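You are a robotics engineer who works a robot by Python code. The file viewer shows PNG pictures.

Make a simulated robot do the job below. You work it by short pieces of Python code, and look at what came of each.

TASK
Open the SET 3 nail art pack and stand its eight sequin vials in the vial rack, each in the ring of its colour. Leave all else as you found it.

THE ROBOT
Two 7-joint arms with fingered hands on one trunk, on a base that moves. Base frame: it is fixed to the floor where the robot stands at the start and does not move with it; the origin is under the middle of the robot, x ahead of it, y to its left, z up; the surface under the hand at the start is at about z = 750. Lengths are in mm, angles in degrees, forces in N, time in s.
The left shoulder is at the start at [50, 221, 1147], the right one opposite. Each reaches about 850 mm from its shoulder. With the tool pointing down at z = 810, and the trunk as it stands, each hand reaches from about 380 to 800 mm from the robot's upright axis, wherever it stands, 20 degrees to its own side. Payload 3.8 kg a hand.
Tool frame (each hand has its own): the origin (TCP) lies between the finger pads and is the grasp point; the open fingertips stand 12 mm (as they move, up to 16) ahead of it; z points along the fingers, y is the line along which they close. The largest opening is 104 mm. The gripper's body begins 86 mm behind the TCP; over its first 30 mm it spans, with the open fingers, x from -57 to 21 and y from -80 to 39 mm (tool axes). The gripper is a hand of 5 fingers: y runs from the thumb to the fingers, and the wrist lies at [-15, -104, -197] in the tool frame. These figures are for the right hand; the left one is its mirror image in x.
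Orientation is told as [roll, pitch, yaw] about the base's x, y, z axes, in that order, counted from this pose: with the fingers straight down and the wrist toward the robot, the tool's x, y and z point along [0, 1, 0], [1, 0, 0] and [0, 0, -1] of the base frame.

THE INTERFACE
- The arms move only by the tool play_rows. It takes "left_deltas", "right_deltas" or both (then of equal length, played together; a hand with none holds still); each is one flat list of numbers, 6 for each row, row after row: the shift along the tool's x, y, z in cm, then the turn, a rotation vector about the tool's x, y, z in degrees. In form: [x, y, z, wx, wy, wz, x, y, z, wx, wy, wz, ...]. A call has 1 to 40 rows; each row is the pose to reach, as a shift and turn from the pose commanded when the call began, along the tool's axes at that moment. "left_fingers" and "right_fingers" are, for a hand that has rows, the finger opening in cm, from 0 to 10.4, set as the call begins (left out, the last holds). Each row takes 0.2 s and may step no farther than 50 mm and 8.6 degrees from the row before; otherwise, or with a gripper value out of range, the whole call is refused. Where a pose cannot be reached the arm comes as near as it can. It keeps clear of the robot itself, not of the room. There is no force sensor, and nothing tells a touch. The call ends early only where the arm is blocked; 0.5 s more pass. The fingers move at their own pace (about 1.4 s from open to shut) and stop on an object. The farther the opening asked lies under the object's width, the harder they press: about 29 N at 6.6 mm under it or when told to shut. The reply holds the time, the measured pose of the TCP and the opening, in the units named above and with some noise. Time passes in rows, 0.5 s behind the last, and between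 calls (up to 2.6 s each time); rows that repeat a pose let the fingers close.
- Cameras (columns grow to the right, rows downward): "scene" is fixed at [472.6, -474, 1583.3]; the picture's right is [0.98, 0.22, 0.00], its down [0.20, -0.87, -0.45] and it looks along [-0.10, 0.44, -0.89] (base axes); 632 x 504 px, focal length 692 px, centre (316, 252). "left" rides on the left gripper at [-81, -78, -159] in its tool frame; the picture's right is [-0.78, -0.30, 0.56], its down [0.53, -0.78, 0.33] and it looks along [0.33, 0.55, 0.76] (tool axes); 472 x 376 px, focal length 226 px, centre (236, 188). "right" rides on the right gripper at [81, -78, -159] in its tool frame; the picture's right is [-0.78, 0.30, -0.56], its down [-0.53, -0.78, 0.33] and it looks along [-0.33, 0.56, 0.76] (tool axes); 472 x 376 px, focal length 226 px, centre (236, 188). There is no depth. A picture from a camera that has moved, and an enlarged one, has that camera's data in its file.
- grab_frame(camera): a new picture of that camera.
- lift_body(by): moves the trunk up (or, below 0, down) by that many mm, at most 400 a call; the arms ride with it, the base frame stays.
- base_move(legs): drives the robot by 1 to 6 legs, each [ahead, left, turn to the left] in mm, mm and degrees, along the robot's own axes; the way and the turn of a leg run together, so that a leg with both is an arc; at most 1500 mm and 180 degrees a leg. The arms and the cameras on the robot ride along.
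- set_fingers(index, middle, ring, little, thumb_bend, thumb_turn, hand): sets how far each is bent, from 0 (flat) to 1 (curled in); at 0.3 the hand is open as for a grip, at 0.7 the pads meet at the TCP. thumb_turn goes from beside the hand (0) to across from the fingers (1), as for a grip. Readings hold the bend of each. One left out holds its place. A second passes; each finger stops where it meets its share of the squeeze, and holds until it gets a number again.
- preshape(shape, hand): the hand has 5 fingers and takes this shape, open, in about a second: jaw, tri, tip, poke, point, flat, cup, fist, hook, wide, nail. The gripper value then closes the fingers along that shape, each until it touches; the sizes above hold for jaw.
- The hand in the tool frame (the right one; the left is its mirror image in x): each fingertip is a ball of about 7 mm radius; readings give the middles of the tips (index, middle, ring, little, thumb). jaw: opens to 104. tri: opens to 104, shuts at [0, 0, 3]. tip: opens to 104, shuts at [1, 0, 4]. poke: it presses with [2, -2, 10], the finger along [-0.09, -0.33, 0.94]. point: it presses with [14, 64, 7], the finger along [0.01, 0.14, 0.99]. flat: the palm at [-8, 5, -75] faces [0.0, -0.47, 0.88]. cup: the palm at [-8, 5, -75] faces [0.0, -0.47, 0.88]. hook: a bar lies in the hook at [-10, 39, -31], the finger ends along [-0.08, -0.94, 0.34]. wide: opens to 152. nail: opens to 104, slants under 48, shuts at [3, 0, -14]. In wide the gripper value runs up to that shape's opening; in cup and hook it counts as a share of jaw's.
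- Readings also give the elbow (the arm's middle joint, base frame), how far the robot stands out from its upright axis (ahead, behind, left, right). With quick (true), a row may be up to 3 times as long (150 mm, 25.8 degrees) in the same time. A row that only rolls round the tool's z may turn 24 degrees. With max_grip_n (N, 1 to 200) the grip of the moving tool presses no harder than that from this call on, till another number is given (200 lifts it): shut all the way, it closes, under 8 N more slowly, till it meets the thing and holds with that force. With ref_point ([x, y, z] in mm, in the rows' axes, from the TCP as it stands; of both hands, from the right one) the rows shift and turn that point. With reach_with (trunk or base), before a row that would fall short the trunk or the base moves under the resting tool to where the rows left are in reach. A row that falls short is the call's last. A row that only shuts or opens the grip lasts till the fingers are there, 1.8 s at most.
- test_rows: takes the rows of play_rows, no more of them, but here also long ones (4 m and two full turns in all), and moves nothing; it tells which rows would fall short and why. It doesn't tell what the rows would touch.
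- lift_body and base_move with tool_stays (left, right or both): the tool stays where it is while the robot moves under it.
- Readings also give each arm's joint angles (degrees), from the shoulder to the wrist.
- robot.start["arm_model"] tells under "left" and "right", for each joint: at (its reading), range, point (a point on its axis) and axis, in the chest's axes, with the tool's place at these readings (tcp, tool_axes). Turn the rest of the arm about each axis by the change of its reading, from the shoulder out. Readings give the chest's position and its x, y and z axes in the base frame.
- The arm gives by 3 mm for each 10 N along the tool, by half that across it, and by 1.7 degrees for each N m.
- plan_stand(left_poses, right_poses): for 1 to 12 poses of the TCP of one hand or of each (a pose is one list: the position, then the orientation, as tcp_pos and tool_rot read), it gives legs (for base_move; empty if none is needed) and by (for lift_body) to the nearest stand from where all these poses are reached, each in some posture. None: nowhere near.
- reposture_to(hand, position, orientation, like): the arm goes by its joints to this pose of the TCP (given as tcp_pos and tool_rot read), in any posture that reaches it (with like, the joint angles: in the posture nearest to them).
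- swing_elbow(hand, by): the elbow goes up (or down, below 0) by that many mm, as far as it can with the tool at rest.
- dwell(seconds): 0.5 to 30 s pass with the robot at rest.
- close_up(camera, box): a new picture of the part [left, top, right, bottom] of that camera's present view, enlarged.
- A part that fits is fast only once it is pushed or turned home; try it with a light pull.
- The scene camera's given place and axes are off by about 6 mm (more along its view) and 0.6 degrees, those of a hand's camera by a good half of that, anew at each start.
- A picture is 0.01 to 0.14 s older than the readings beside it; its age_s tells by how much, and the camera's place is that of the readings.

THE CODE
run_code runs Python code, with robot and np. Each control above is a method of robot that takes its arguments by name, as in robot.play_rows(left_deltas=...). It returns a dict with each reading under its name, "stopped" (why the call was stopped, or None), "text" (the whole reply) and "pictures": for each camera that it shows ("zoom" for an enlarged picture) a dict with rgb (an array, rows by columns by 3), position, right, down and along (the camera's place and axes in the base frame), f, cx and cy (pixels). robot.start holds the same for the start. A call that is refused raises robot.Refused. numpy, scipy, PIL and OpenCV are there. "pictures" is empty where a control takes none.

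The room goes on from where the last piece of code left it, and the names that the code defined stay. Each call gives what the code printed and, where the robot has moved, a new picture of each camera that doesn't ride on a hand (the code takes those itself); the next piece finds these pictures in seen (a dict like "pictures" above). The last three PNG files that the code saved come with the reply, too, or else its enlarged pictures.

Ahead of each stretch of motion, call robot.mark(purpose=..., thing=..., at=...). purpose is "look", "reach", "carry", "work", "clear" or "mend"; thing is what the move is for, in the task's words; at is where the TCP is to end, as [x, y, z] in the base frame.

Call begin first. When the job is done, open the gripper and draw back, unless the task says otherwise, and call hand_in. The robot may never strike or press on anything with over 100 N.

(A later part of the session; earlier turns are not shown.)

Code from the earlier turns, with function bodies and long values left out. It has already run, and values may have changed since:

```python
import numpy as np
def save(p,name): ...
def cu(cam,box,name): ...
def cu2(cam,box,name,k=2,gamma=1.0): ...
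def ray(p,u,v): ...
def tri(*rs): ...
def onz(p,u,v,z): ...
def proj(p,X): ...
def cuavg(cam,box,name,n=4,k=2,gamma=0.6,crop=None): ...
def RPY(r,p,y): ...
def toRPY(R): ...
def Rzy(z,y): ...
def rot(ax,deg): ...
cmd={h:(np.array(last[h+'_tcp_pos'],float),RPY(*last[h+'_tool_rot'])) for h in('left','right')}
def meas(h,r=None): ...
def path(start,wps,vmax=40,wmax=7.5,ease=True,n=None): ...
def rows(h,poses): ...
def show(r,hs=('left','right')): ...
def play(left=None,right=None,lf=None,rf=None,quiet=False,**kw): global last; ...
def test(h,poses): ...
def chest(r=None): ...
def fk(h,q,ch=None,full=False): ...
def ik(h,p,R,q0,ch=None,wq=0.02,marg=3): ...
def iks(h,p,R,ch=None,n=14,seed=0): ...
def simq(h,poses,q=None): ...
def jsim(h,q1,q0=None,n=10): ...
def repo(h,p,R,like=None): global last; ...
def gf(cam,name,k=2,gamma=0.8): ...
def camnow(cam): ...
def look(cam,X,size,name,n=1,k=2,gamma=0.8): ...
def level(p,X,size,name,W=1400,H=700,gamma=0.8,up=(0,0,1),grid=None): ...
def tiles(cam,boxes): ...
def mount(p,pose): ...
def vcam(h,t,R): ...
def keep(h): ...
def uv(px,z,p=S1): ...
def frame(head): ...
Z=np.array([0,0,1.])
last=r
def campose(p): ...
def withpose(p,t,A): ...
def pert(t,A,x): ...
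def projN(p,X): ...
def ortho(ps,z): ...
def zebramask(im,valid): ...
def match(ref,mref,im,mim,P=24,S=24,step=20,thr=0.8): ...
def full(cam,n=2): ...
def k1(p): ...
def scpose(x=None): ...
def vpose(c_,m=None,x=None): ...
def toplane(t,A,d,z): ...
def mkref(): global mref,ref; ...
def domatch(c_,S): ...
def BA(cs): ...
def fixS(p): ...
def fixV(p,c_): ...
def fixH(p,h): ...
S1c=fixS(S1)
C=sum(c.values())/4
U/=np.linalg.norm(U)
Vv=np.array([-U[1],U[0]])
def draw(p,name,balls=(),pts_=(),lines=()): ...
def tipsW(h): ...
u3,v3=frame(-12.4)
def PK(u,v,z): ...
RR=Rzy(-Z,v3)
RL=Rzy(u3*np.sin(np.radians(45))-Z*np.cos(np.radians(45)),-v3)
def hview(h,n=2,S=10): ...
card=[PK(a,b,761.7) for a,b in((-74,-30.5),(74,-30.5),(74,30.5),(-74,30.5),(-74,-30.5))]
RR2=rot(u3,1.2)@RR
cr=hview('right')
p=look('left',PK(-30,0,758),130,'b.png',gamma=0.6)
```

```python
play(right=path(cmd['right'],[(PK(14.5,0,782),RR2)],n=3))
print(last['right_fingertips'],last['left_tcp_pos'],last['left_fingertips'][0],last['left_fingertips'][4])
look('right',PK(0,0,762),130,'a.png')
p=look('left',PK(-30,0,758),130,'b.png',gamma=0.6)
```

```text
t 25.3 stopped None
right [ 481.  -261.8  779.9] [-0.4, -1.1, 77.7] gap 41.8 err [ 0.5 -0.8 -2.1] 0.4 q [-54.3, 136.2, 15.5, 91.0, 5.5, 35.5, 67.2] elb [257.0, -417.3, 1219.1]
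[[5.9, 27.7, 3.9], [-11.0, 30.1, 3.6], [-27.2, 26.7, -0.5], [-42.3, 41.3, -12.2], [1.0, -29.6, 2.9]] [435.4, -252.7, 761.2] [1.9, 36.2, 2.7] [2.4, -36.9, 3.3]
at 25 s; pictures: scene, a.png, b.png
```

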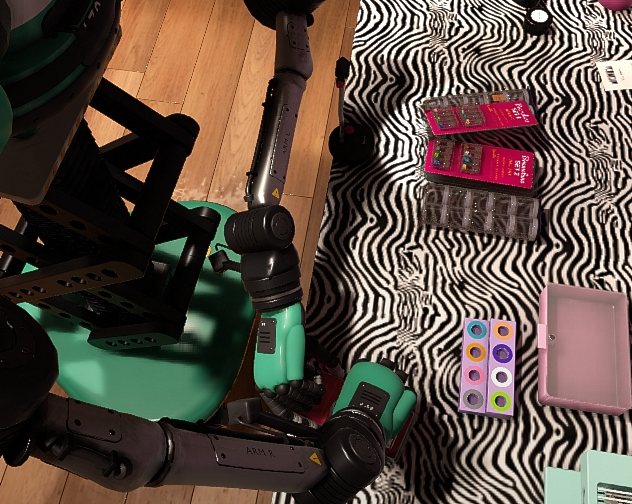

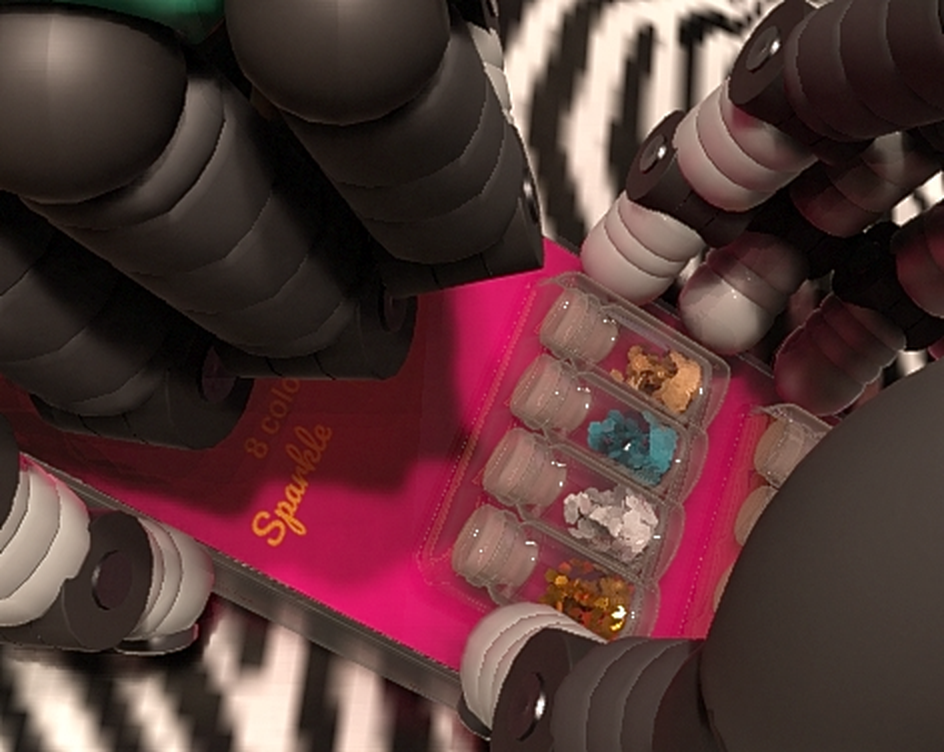

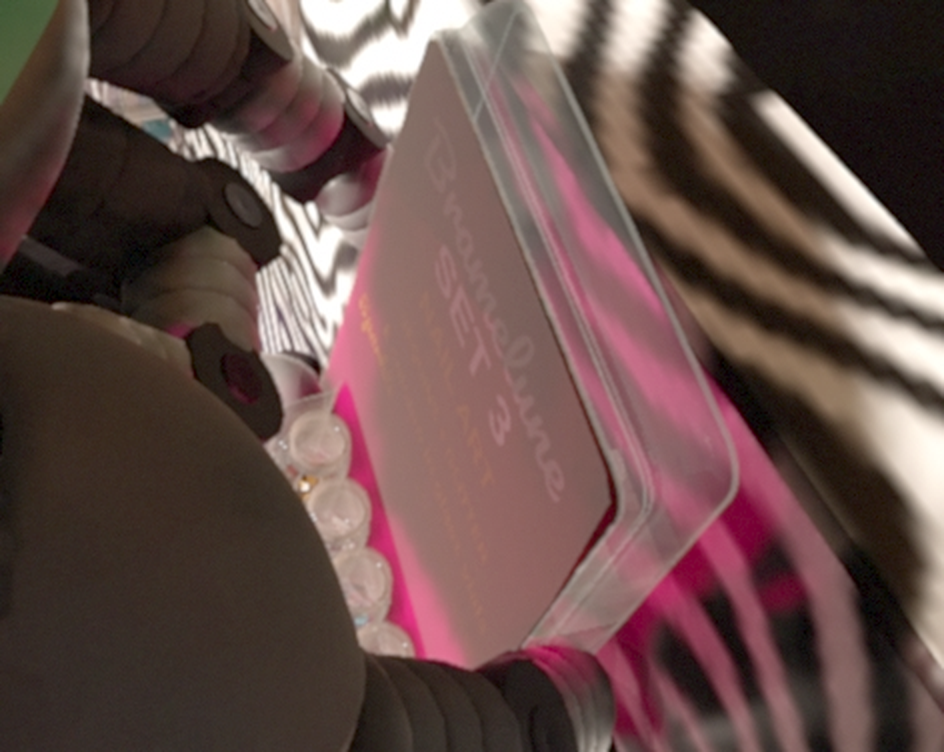

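```python
for px in [(440,678),(700,795),(1180,600),(1080,840),(75,430),(600,265)]:
    d=onz(S1c,*px,750.4)[:2]-C;print(px,round(d@U,1),round(d@Vv,1))
p=look('right',PK(-5,-31,762),60,'a.png',4,gamma=0.55)
p=look('left',PK(-62,28,758),45,'b.png',4,gamma=0.6)
p=look('left',PK(-74,-15,758),60,'c.png',4,gamma=0.6)
```

```text
(440, 678) -13.7 -33.3
(700, 795) 27.7 -32.3
(1180, 600) 80.3 24.3
(1080, 840) 80.1 -14.5
(75, 430) -79.0 -23.5
(600, 265) -18.3 33.6
at 25 s; pictures: a.png, b.png, c.png
```

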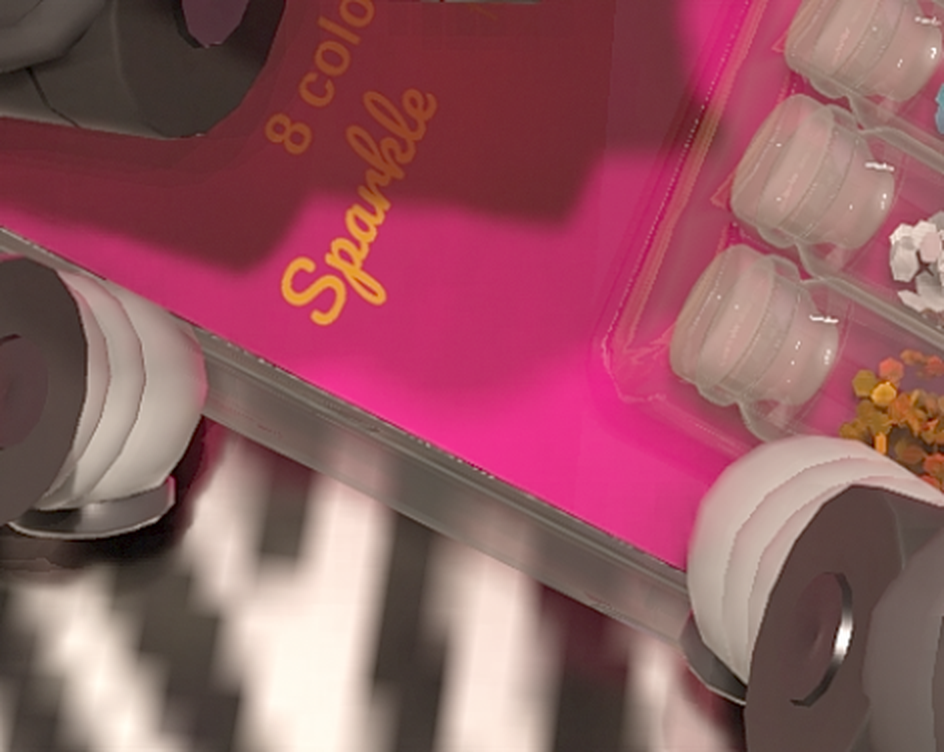

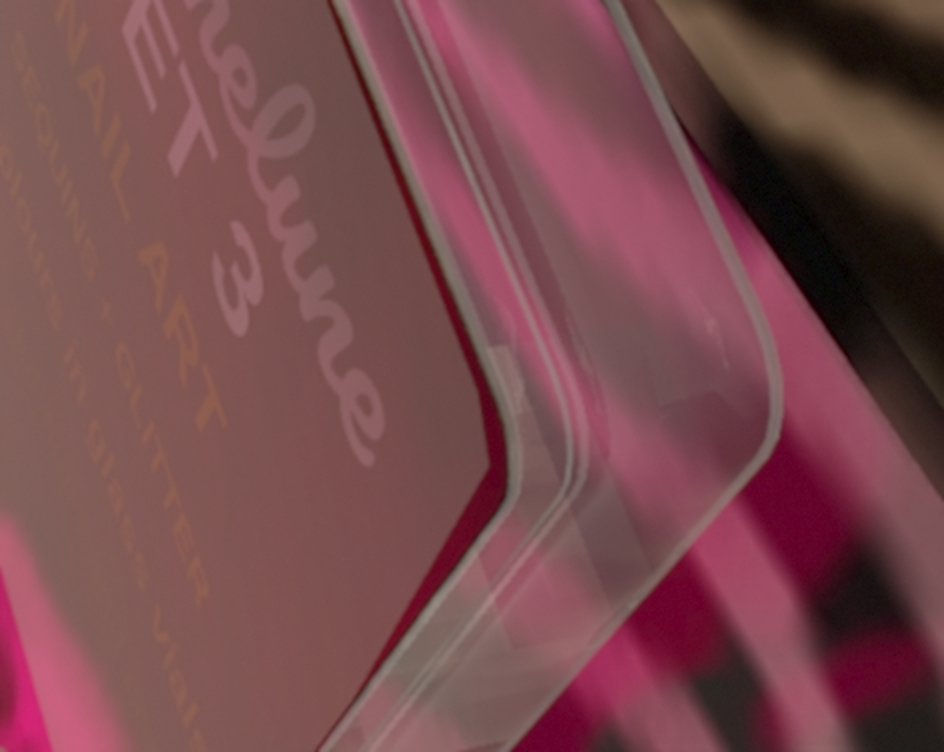

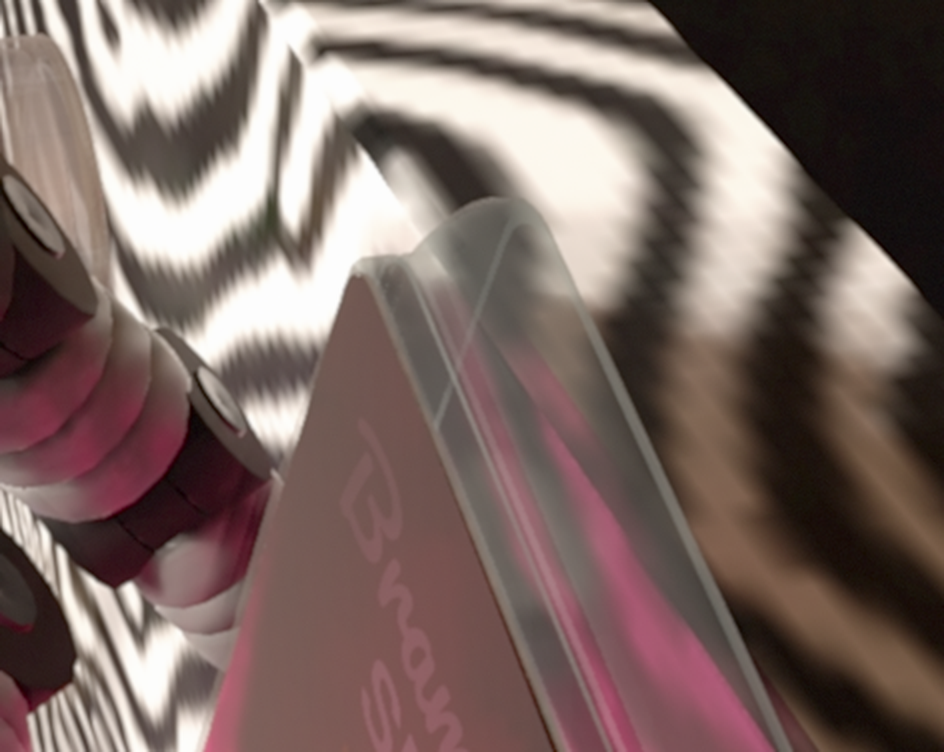

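```python
robot.mark(purpose='mend',thing='SET 3 nail art pack',at=[float(x) for x in PK(14.5,0,770)])
play(right=path(cmd['right'],[(PK(14.5,0,769),RR2)],n=4))
print(last['right_fingertips'],last['left_tcp_pos'],last['left_fingertips'][0],last['left_fingertips'][4])
look('right',PK(0,0,762),130,'a.png')
p=look('left',PK(-30,0,758),130,'b.png',gamma=0.6)
```

```text
t 26.4 stopped None
right [ 481.3 -261.9  772.7] [-0.1, -1.4, 77.8] gap 39.6 err [ 0.8 -0.9  3.7] 0.3 q [-56.2, 136.5, 16.4, 89.6, 6.0, 35.8, 66.7] elb [261.4, -417.0, 1214.2]
[[5.2, 26.5, 4.8], [-11.2, 28.5, 3.9], [-27.7, 26.0, -0.5], [-42.3, 41.3, -12.2], [1.0, -29.6, 2.9]] [436.5, -251.3, 759.3] [0.6, 36.4, 3.9] [2.0, -35.9, 2.8]
at 26 s; pictures: scene, a.png, b.png
```

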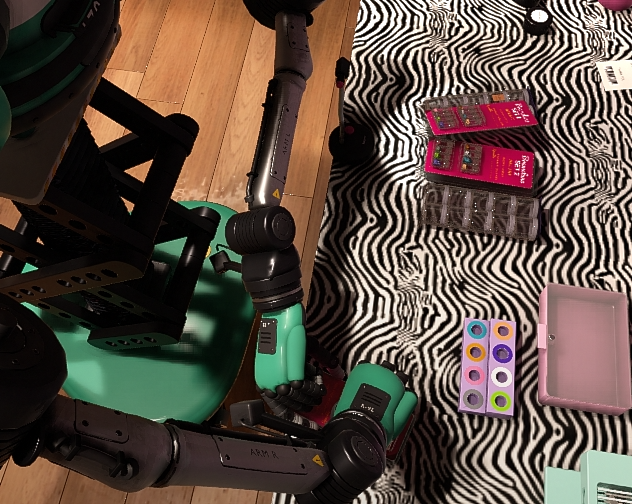

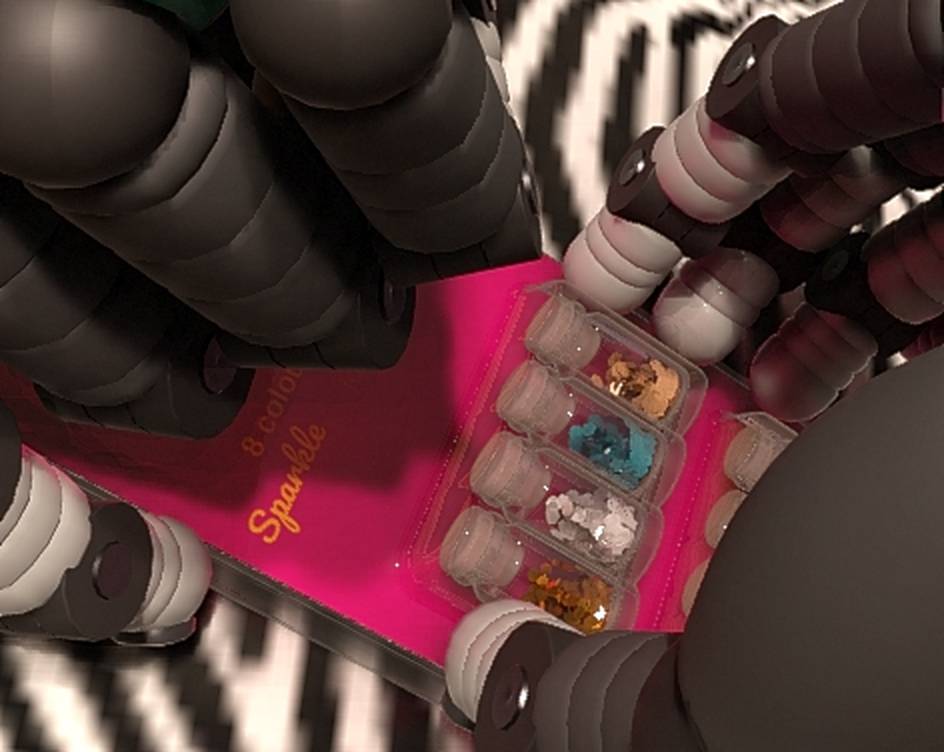

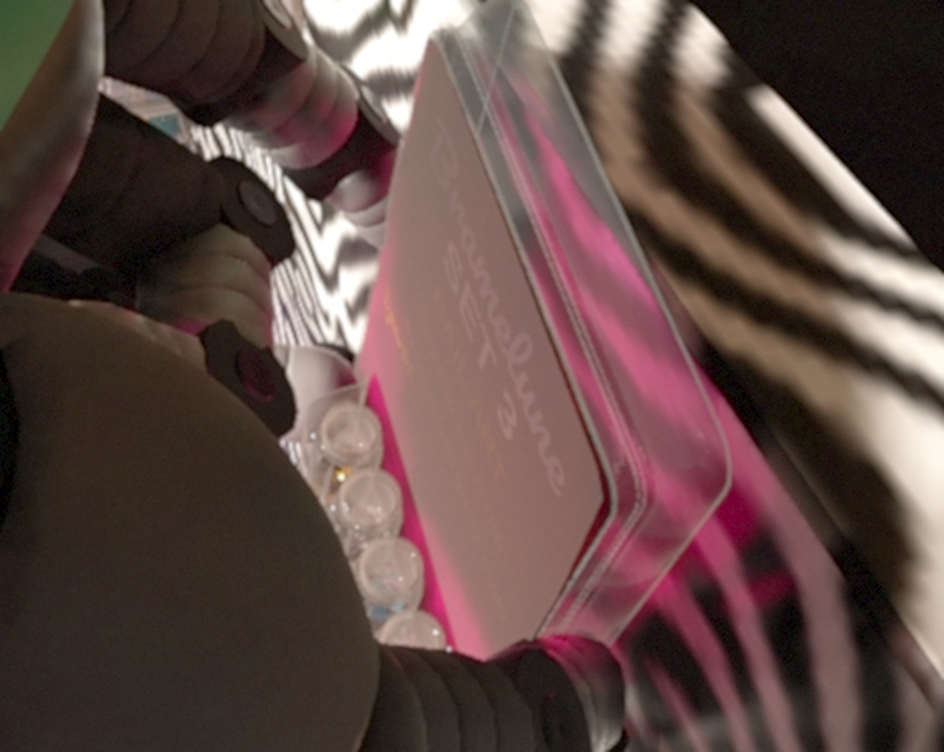

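```python
robot.mark(purpose='mend',thing='SET 3 nail art pack',at=[float(x) for x in PK(-28,0,757)])
play(left=[(PK(-29,0,759),RL),(PK(-28,0,758.5),RL)],lf=68,right=[(PK(14.5,0,767.5),RR2)])
print(last['left_fingertips'][0],last['left_fingertips'][4])
play(left=[(PK(-28,0,758.5),RL)]*3+[(PK(-28,0,755),RL)],lf=0,right=[(PK(14.5,0,767.5),RR2)],rf=0,max_grip_n=200)
print(last['right_fingertips'],last['left_tcp_pos'],last['left_fingertips'][0],last['left_fingertips'][4])
look('right',PK(0,0,762),130,'a.png')
p=look('left',PK(-30,0,758),130,'b.png',gamma=0.6)
```

```text
t 27.3 stopped None
left [ 437.5 -251.8  758.1] [45.1, 0.1, -102.5] gap 62.9 err [-1.5  0.1 -0.4] 0.2 q [62.5, 1.2, -94.2, 83.0, 15.7, -35.8, -10.0] elb [288.6, 197.4, 972.5]
right [ 481.3 -261.6  772.6] [-0.1, -1.4, 77.7] gap 39.3 err [ 0.8 -0.6  5.1] 0.2 q [-56.1, 136.5, 16.4, 89.7, 6.0, 35.7, 66.8] elb [261.4, -417.0, 1214.2]
[2.0, 39.2, 2.2] [3.2, -39.3, 2.8]
t 28.6 stopped None
left [ 438.4 -251.1  758.3] [45.5, -0.1, -102.5] gap 56.5 err [-0.6  0.8  3.3] 0.5 q [62.3, 1.2, -94.1, 83.0, 15.2, -35.6, -9.8] elb [286.3, 196.9, 971.8]
right [ 481.6 -261.4  772.6] [-0.4, -1.3, 77.6] gap 36.9 err [ 1.1 -0.4  5.1] 0.4 q [-56.1, 136.5, 16.4, 89.8, 6.0, 35.4, 66.8] elb [259.2, -416.5, 1209.3]
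[[5.5, 27.1, 5.0], [-11.2, 28.5, 3.9], [-27.7, 26.0, -0.5], [-42.3, 41.3, -12.2], [1.0, -29.6, 2.9]] [438.4, -251.1, 758.3] [1.0, 35.7, 2.6] [1.1, -35.7, 2.9]
at 29 s; pictures: scene, a.png, b.png
```

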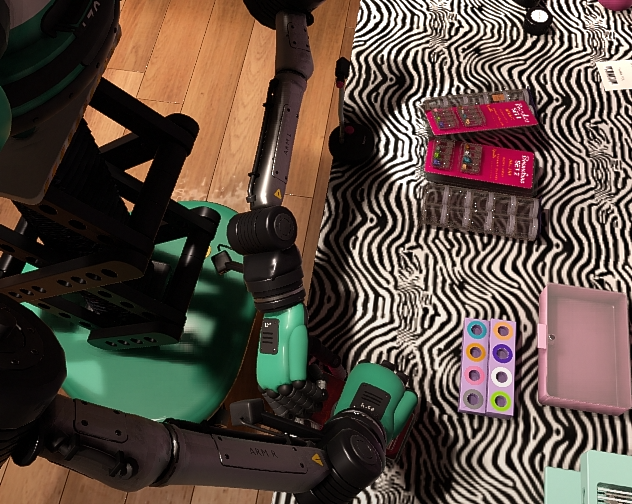

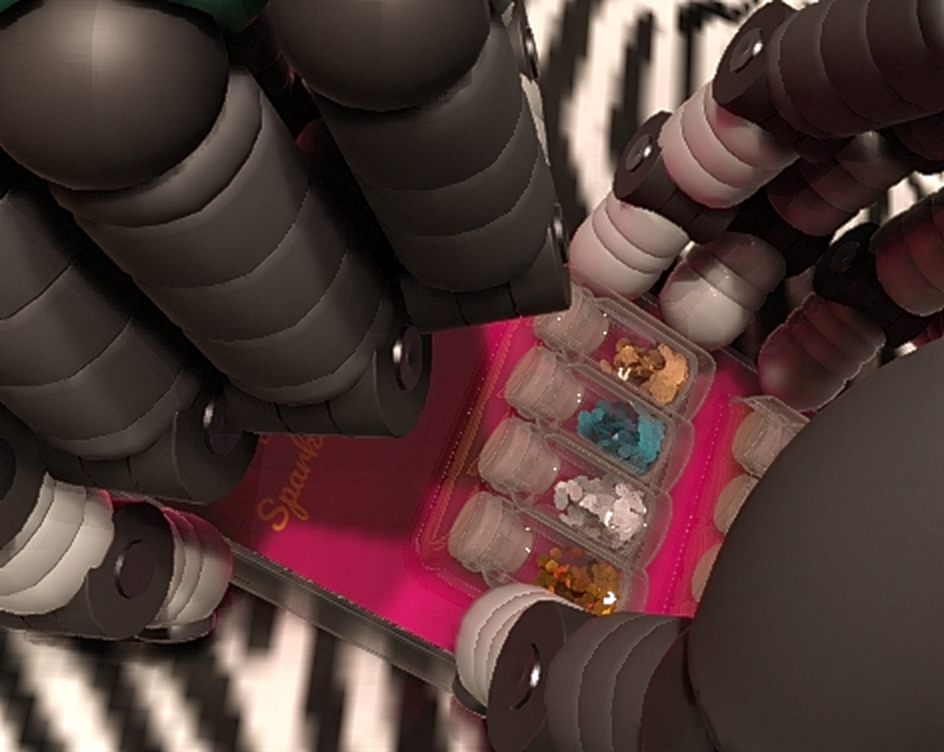

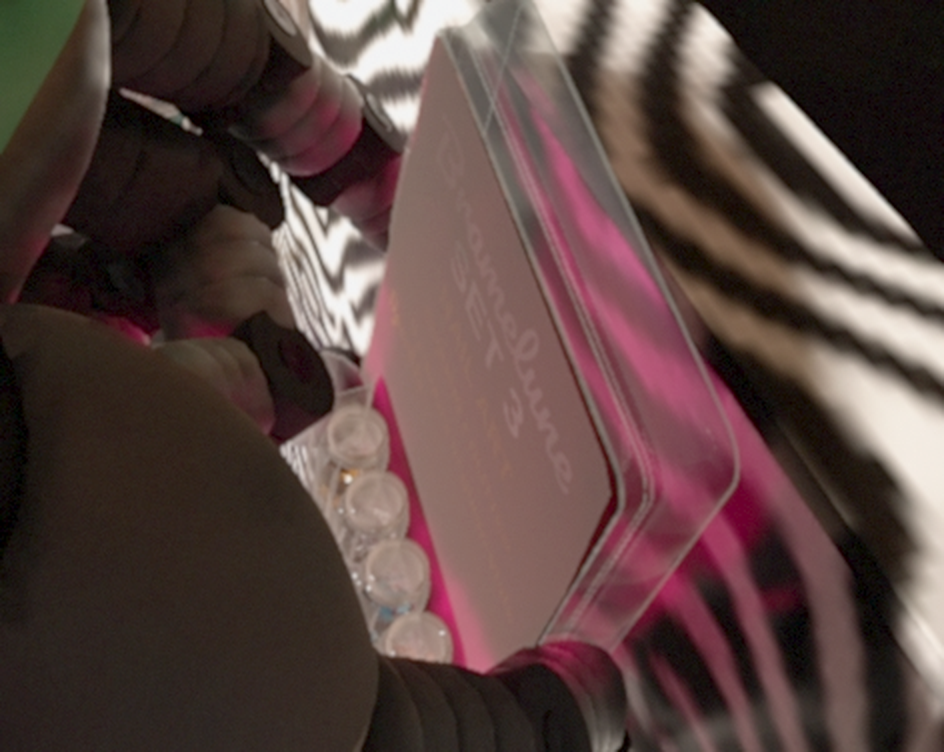

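```python
robot.mark(purpose='work',thing='SET 3 nail art pack',at=[float(x) for x in PK(15.5,0,779)])
play(right=path(cmd['right'],[(PK(15.5,0,778.5),RR2)],n=5))
print(last['right_fingertips'],last['left_tcp_pos'],last['left_fingertips'][0],last['left_fingertips'][4])
look('right',PK(0,0,762),130,'a.png')
p=look('left',PK(-30,0,758),130,'b.png',gamma=0.6)
```

```text
t 30.0 stopped None
right [ 481.5 -260.6  777.6] [-0.3, -1.3, 77.6] gap 36.6 err [ 0.1  0.6 -0.9] 0.3 q [-55.0, 136.3, 15.8, 90.5, 5.7, 35.5, 67.0] elb [259.1, -419.0, 1216.8]
[[5.5, 27.1, 5.0], [-11.2, 28.5, 3.9], [-27.3, 27.6, -0.3], [-42.3, 41.3, -12.2], [-0.4, -29.8, 2.8]] [439.1, -251.8, 760.7] [2.2, 35.0, 3.0] [2.9, -35.2, 3.2]
at 30 s; pictures: scene, a.png, b.png
```

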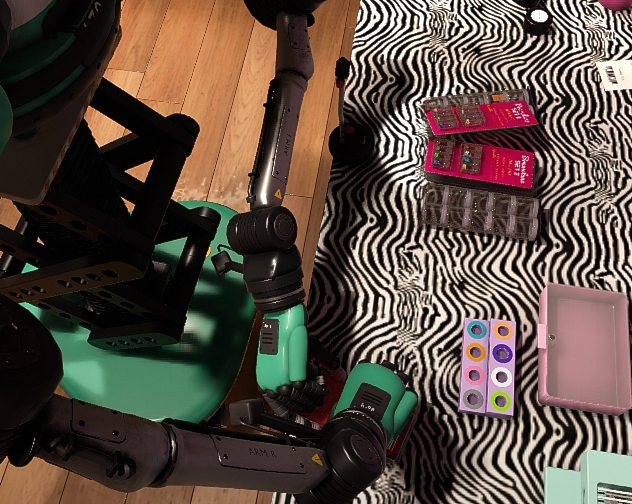

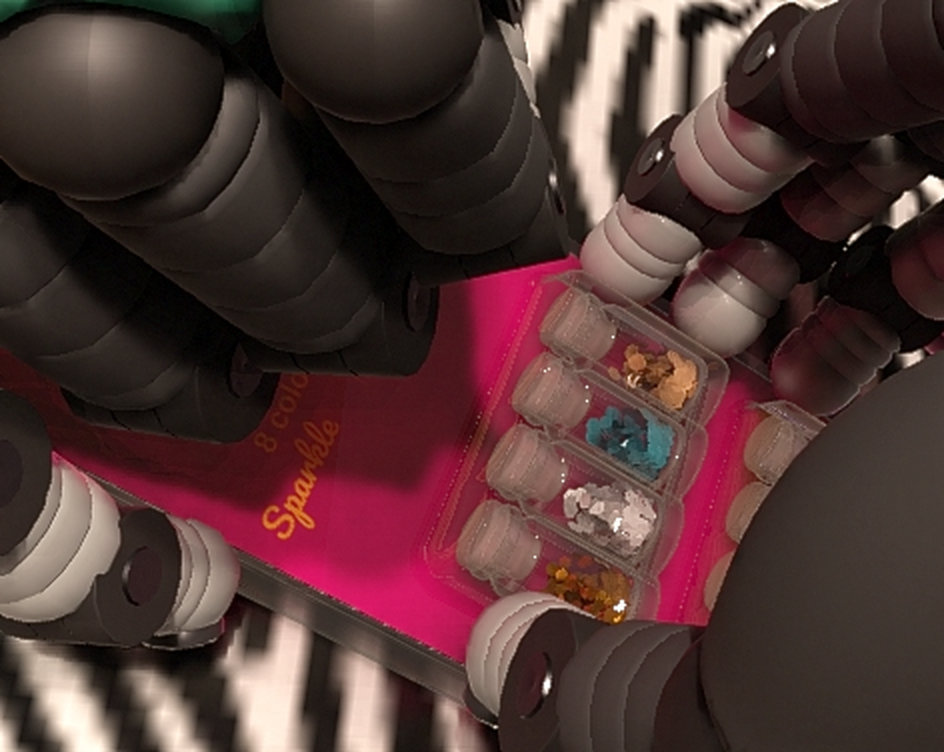

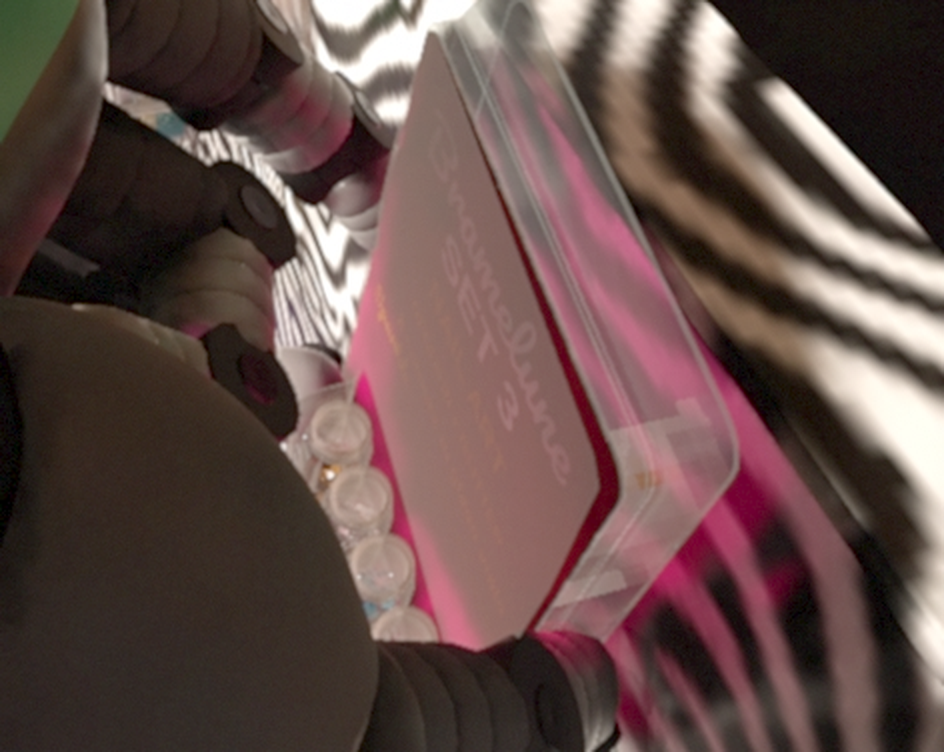

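```python
cr=hview('right');cl=hview('left')
p=fixV(look('left',PK(-70,0,760),75,'a.png',4,gamma=0.6),cl)
V=level(p,PK(-70,0,760),75,'a.png',W=1300,H=700,gamma=0.6)
draw(V,'a.png',lines=[[PK(a,b,761.7) for a,b in((-20,-30.5),(-74,-30.5),(-74,30.5),(-20,30.5))],[PK(a,b,750.4) for a,b in((-20,-33.3),(-79.5,-33.3),(-79.5,33.3),(-20,33.3))]])
p=look('right',PK(-5,-31,762),60,'b.png',4,gamma=0.55)
p=cuavg('scene',[385,405,435,465],'c.png',3,2,0.5)
```

```text
right matches 136 med 0.02 seen TCP - cmd [ 1.8 -0.8 -3.2] rot [ 0.   -0.33  0.08]
left matches 14 med 0.02 seen TCP - cmd [ 1.  -0.   4.7] rot [-0.19 -0.43 -0.07]
at 30 s; pictures: a.png, b.png, c.png
```

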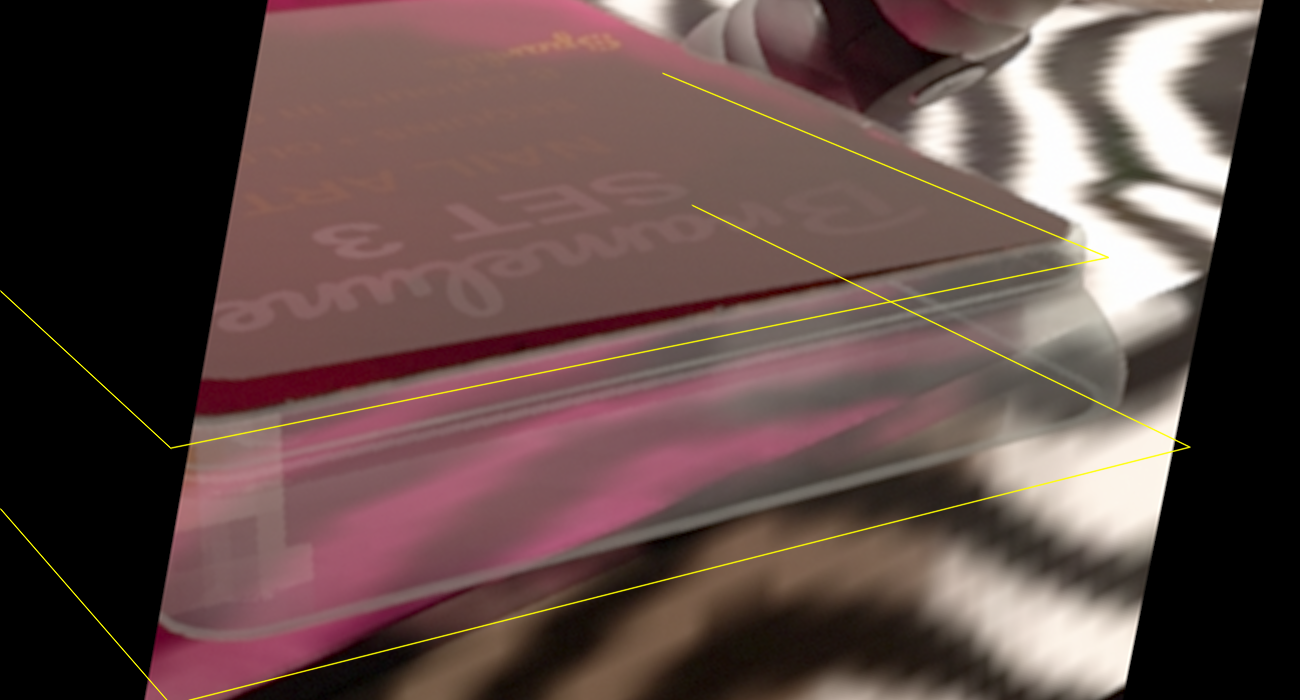

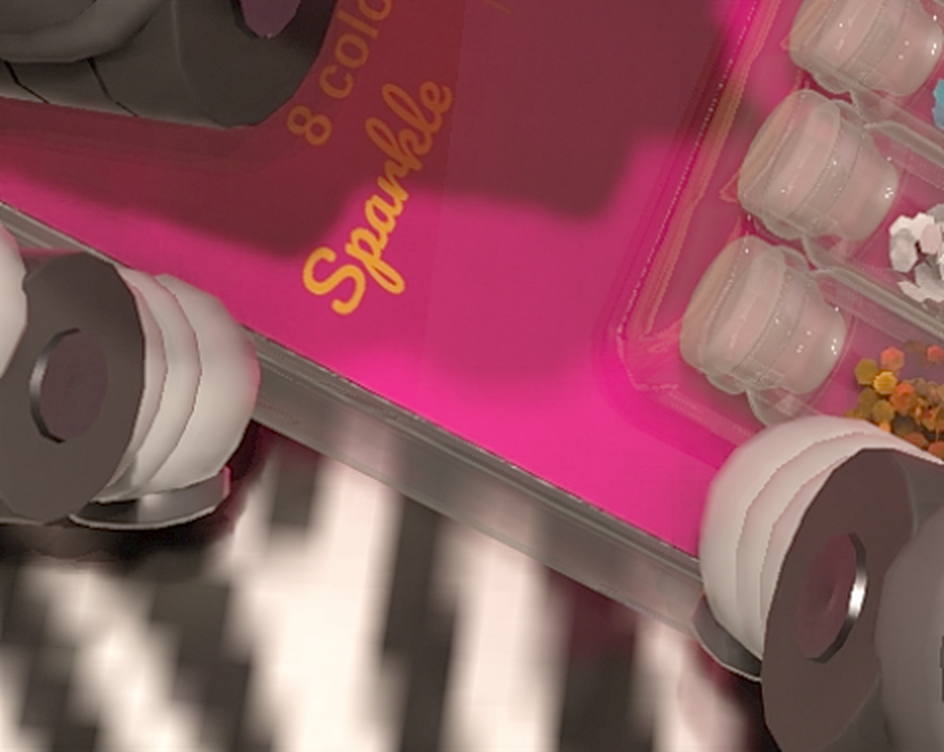

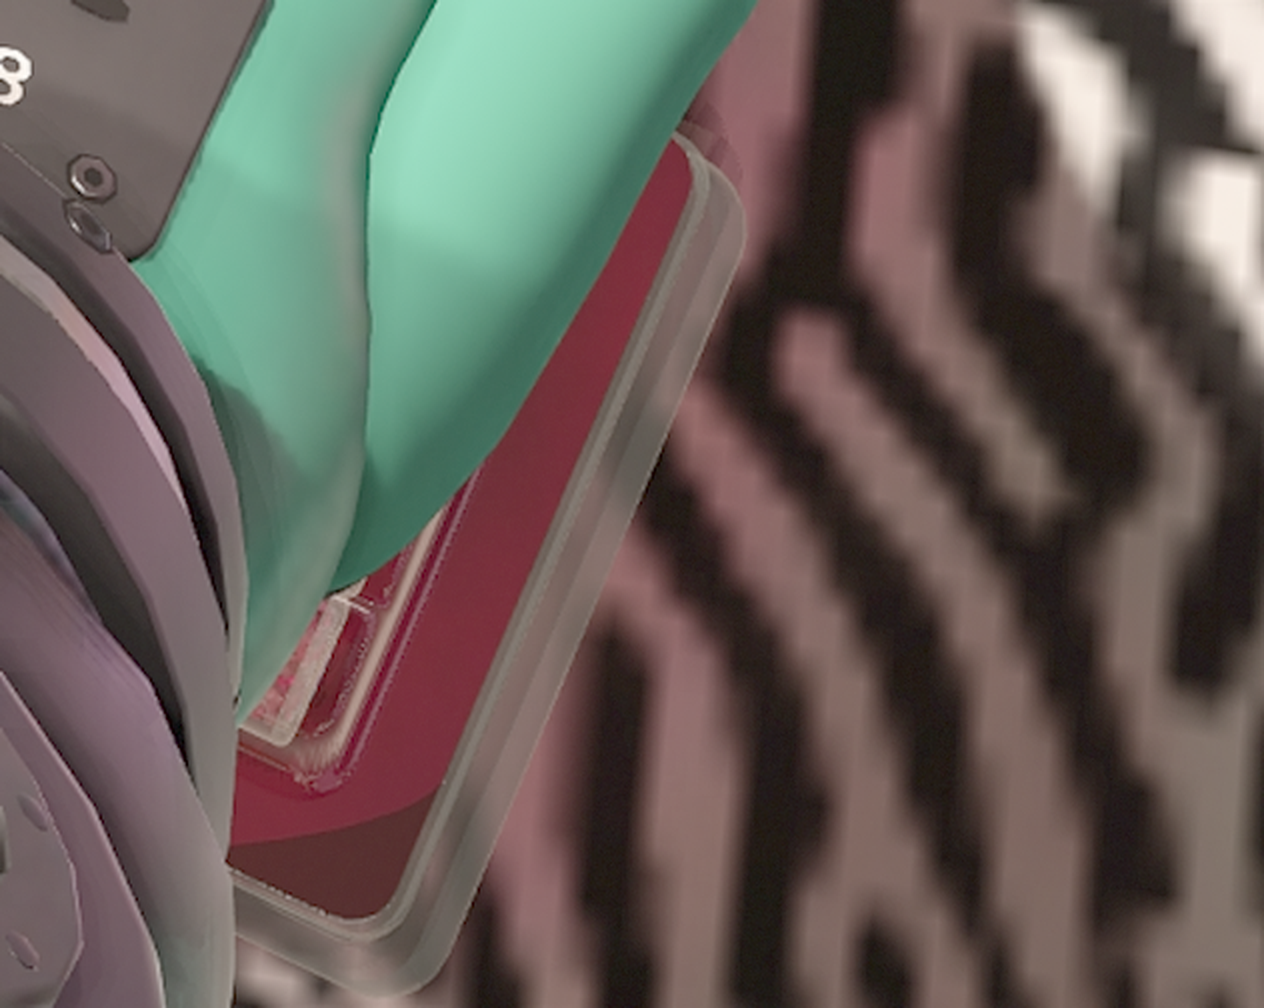

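```python
HG=PK(0,-31.3,762)
def about(P,ax,deg,pose):
    Q=rot(ax,deg);return (P+Q@(pose[0]-P),Q@pose[1])
G0=(PK(15.5,0,771.5),RR2)
robot.mark(purpose='work',thing='SET 3 nail art pack',at=[float(x) for x in about(HG,u3,8,G0)[0]])
play(right=path(cmd['right'],[about(HG,u3,8,G0)],n=4),max_grip_n=12)
print(last['right_fingertips'],last['left_tcp_pos'],last['left_fingertips'][0],last['left_fingertips'][4])
look('right',PK(0,0,762),130,'a.png')
p=look('left',PK(-30,0,758),130,'b.png',gamma=0.6)
```

```text
t 31.1 stopped None
right [ 480.6 -262.5  776.8] [0.0, -9.2, 77.5] gap 40.9 err [-0.5  0.3  1. ] 0.1 q [-59.6, 130.3, 20.7, 87.3, 8.1, 41.0, 61.2] elb [242.3, -437.4, 1195.4]
[[5.5, 27.1, 5.0], [-10.3, 27.7, 4.1], [-27.4, 26.5, -0.2], [-41.2, 39.8, -10.9], [0.2, -31.6, 3.0]] [438.4, -251.4, 758.1] [2.2, 35.0, 3.0] [2.9, -35.2, 3.2]
at 31 s; pictures: scene, a.png, b.png
```

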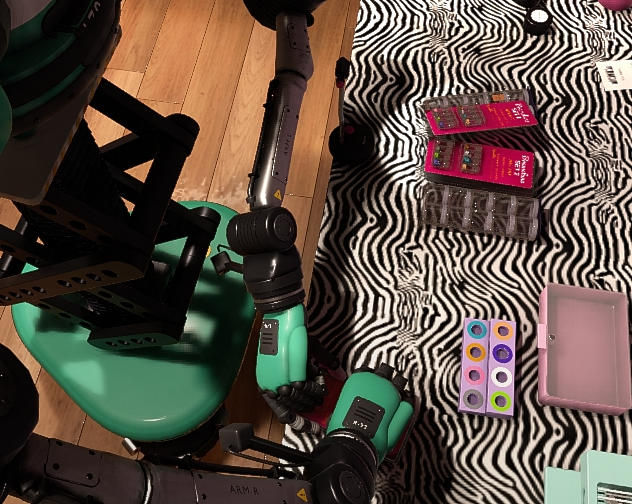

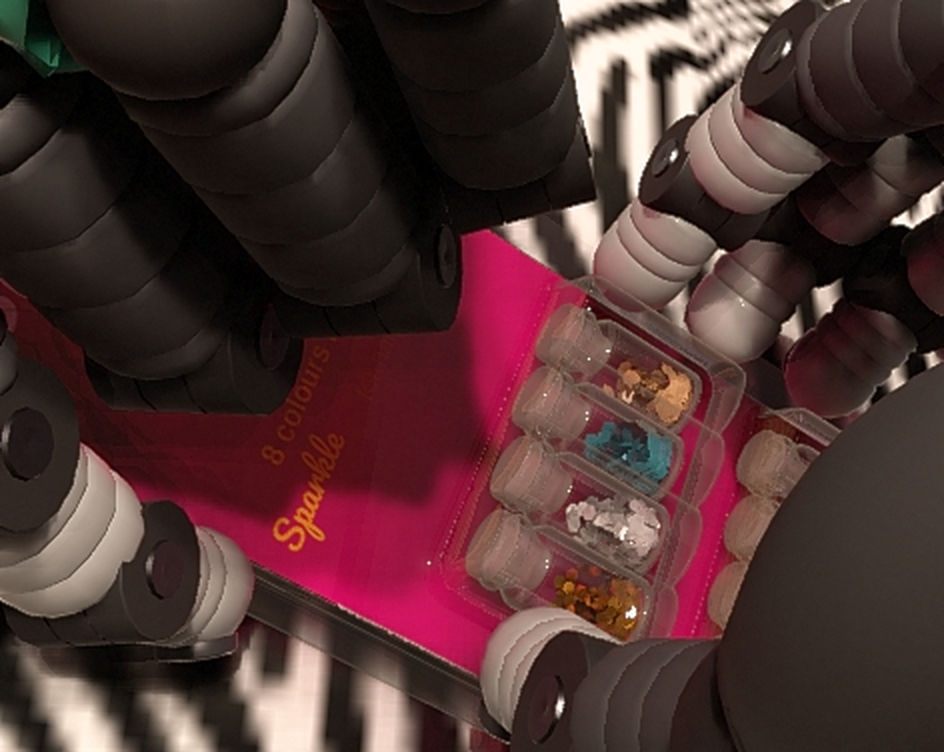

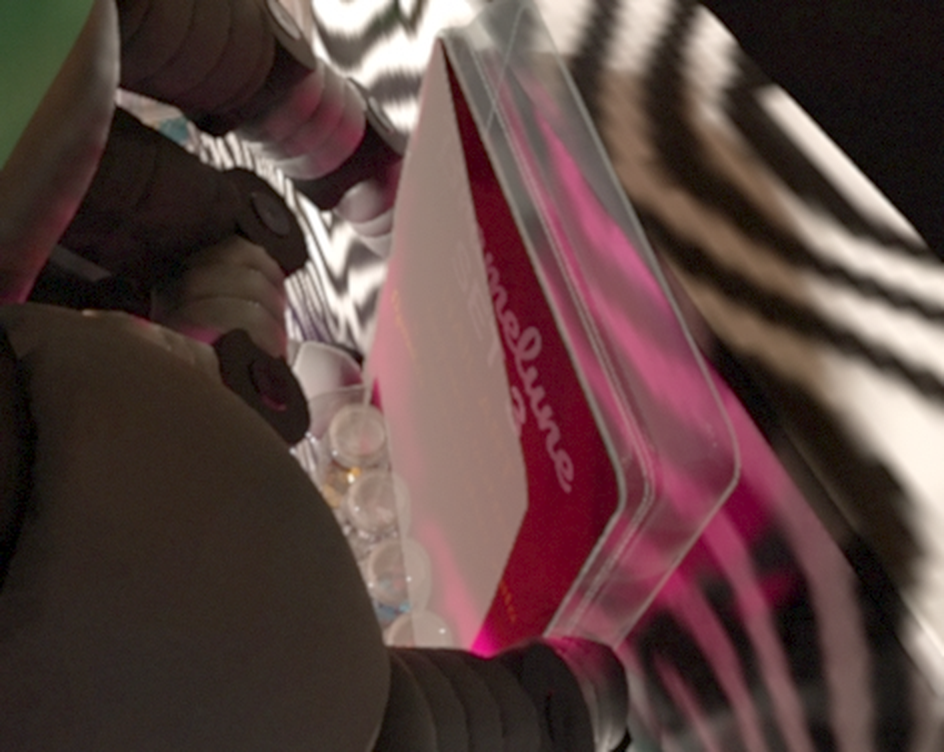

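```python
def fork(th,u=-66,r=46,k=0.5):
    e=np.cos(np.radians(th))*v3+np.sin(np.radians(th))*Z
    R=rot(u3,(th-90)*k)@RL
    return (HG+u3*u+e*r-R[:,2]*3.2,R)
pre=fork(35,u=-98)
psl=[(PK(-28,0,759),RL),(PK(-28,0,760),RL)]+path((PK(-28,0,760),RL),[(PK(-45,0,782),RL),(PK(-90,2,800),rot(u3,-12)@RL),pre],vmax=22)
n=len(psl)
psr=[cmd['right']]*5+[about(HG,u3,a,G0) for a in np.linspace(8,35,n-4)[1:]]
print(n,len(psr));test('left',psl);test('right',psr)
robot.mark(purpose='work',thing='SET 3 nail art pack',at=[float(x) for x in psr[-1][0]])
play(left=psl,right=psr,lf=80,max_grip_n=7)
print(last['right_fingertips'])
look('right',PK(0,0,762),150,'a.png')
p=look('left',PK(-40,0,770),130,'b.png',gamma=0.6)
```

```text
9 9
every row is in reach
left fingertips at the last pose, as now bent (base frame): [[366.0, -261.0, 806.0], [340.0, -198.0, 832.0], [349.0, -189.0, 845.0], [355.0, -184.0, 855.0], [381.0, -199.0, 774.0]]
right hand would fall short: row 9 (row 9: joint 1, 2 at its end (1 is at the shoulder); short by 3.0 mm and 6.0 degrees; another posture of the arm reaches the last pose; with reach_with the robot looks for a place from which the rows are in reach)
right fingertips at the last pose, as now bent (base frame): [[478.0, -247.0, 800.0], [495.0, -250.0, 801.0], [510.0, -257.0, 804.0], [525.0, -257.0, 820.0], [474.0, -295.0, 767.0]]
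t 33.3 stopped None
left [ 369.8 -228.5  790.1] [44.9, -27.7, -102.5] gap 80.5 err [-0.2  0.6 -0.3] 0.3 q [38.8, 16.6, -81.0, 99.9, -11.0, -16.7, 5.8] elb [206.1, 279.1, 900.8]
right [ 480.3 -271.1  787.5] [-0.3, -29.7, 77.6] gap 41.8 err [ 1.2  1.  -0.2] 6.5 q [-67.3, 142.4, 2.4, 75.1, 52.4, 71.0, 30.5] elb [279.5, -399.6, 1179.6]
[[6.2, 27.6, 4.0], [-10.8, 28.6, 3.6], [-27.4, 26.5, -0.2], [-42.6, 39.2, -12.1], [-0.1, -31.0, 2.7]]
at 33 s; pictures: scene, a.png, b.png
```

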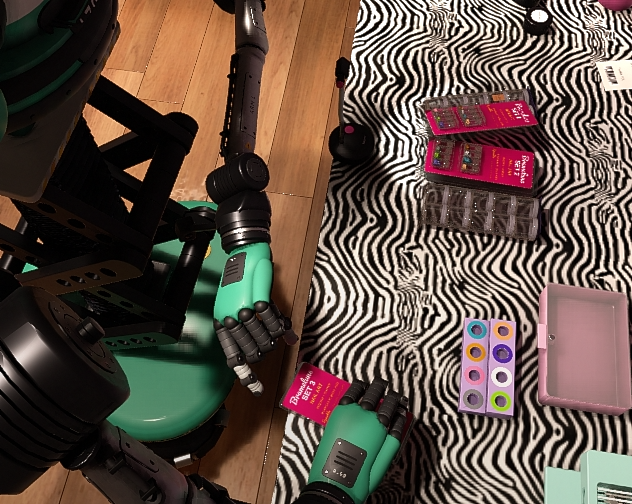

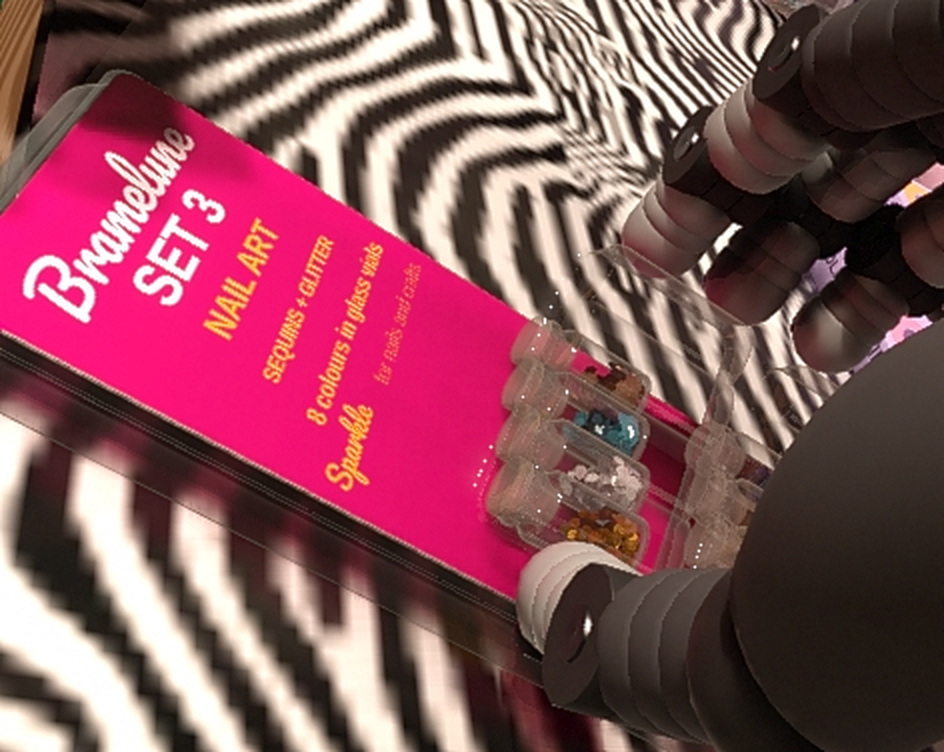

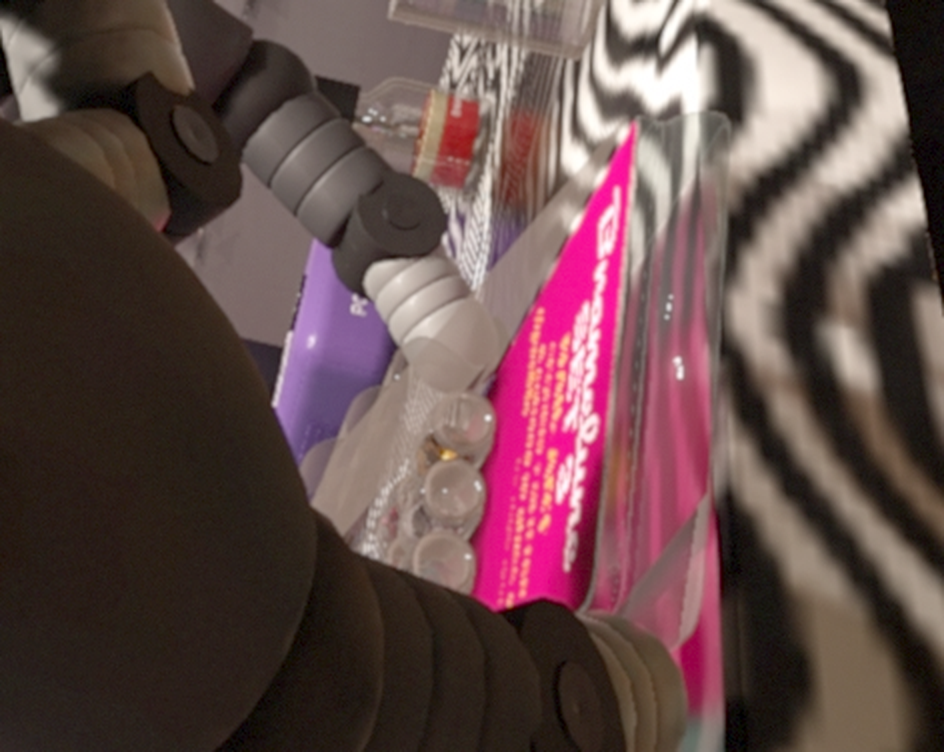

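```python
print(last['text'])
print(robot.test_rows(right_deltas=[0]*6)['text'],tipsW('right').round(0))
cmd['right']=meas('right')
cr=hview('right');cl=hview('left')
def cover(th,du=1.5,dv=0):
    e=np.cos(np.radians(th))*v3+np.sin(np.radians(th))*Z
    return [HG+v3*dv+u3*(a+du)+e*b for a,b in((-74,0),(-74,61.5),(74,61.5),(74,0),(-74,0))]
p=fixV(look('left',PK(-74,0,775),110,'a.png',3,gamma=0.6),cl);draw(p,'a.png',lines=[cover(0),cover(30)])
p=fixV(look('right',PK(-30,0,775),170,'b.png',3,gamma=0.7),cr);draw(p,'b.png',lines=[cover(0),cover(30)])
p=fixS(cuavg('scene',[265,345,365,445],'c.png',2,2,0.6));draw(p,'c.png',lines=[cover(0),cover(30)])
```

```text
clock: 33.3
left_tcp_pos: [369.8, -228.5, 790.1]
left_tool_rot: [44.9, -27.7, -102.5]
left_finger_gap: 80.5
left_shape: tip
left_bend: [0.39, 0.93, 0.95, 0.96, 0.39, 0.99]
left_fingertips: [[-0.2, 46.9, 3.4], [8.8, -3.3, -48.1], [24.8, -7.7, -54.9], [35.8, -7.1, -62.1], [0.3, -48.2, 3.3]]
left_joint angles: [38.8, 16.6, -81.0, 99.9, -11.0, -16.7, 5.8]
left_elbow: [206.1, 279.1, 900.8]
right_tcp_pos: [480.3, -271.1, 787.5]
right_tool_rot: [-0.3, -29.7, 77.6]
right_finger_gap: 41.8
right_shape: jaw
right_bend: [0.54, 0.53, 0.55, 0.46, 0.53, 1.0]
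right_fingertips: [[6.2, 27.6, 4.0], [-10.8, 28.6, 3.6], [-27.4, 26.5, -0.2], [-42.6, 39.2, -12.1], [-0.1, -31.0, 2.7]]
right_joint angles: [-67.3, 142.4, 2.4, 75.1, 52.4, 71.0, 30.5]
right_elbow: [279.5, -399.6, 1179.6]
right hand out of reach, approached as far as the arm can: row 9 (row 9: joint 1 at its end (1 is at the shoulder); short by 3.0 mm and 6.0 degrees)
left joints allow a turn about the tool's z of: [70.0, -30.0]
right joints allow a turn about the tool's z of: [110.0, 0.0]
trunk travel left (down, up): [-225.0, 231.0]
robot x, y, heading: [3.6, -6.8, 0.2]
stands out: [536.0, 316.0, 335.0, 506.0]
chest position: [9.4, -0.6, 1154.5]
chest axes: [[0.9906, 0.0, -0.1368], [0.0, 1.0, 0.0003], [0.1368, -0.0003, 0.9906]]
every row is in reach
right fingertips at the last pose, as now bent (base frame): [[480.0, -243.0, 797.0], [497.0, -246.0, 797.0], [512.0, -253.0, 800.0], [528.0, -251.0, 817.0], [474.0, -295.0, 768.0]] [[ 480. -244.  798.]
 [ 497. -247.  799.]
 [ 512. -255.  801.]
 [ 528. -253.  818.]
 [ 475. -296.  770.]]
right matches 205 med 0.01 seen TCP - cmd [ 1.4  1.5 -1.4] rot [0.13 0.02 0.09]
left matches 27 med 0.03 seen TCP - cmd [ 0.7  0.7 -1.3] rot [-0.13  0.12 -0.07]
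at 33 s; pictures: scene, a.png, b.png, c.png
```

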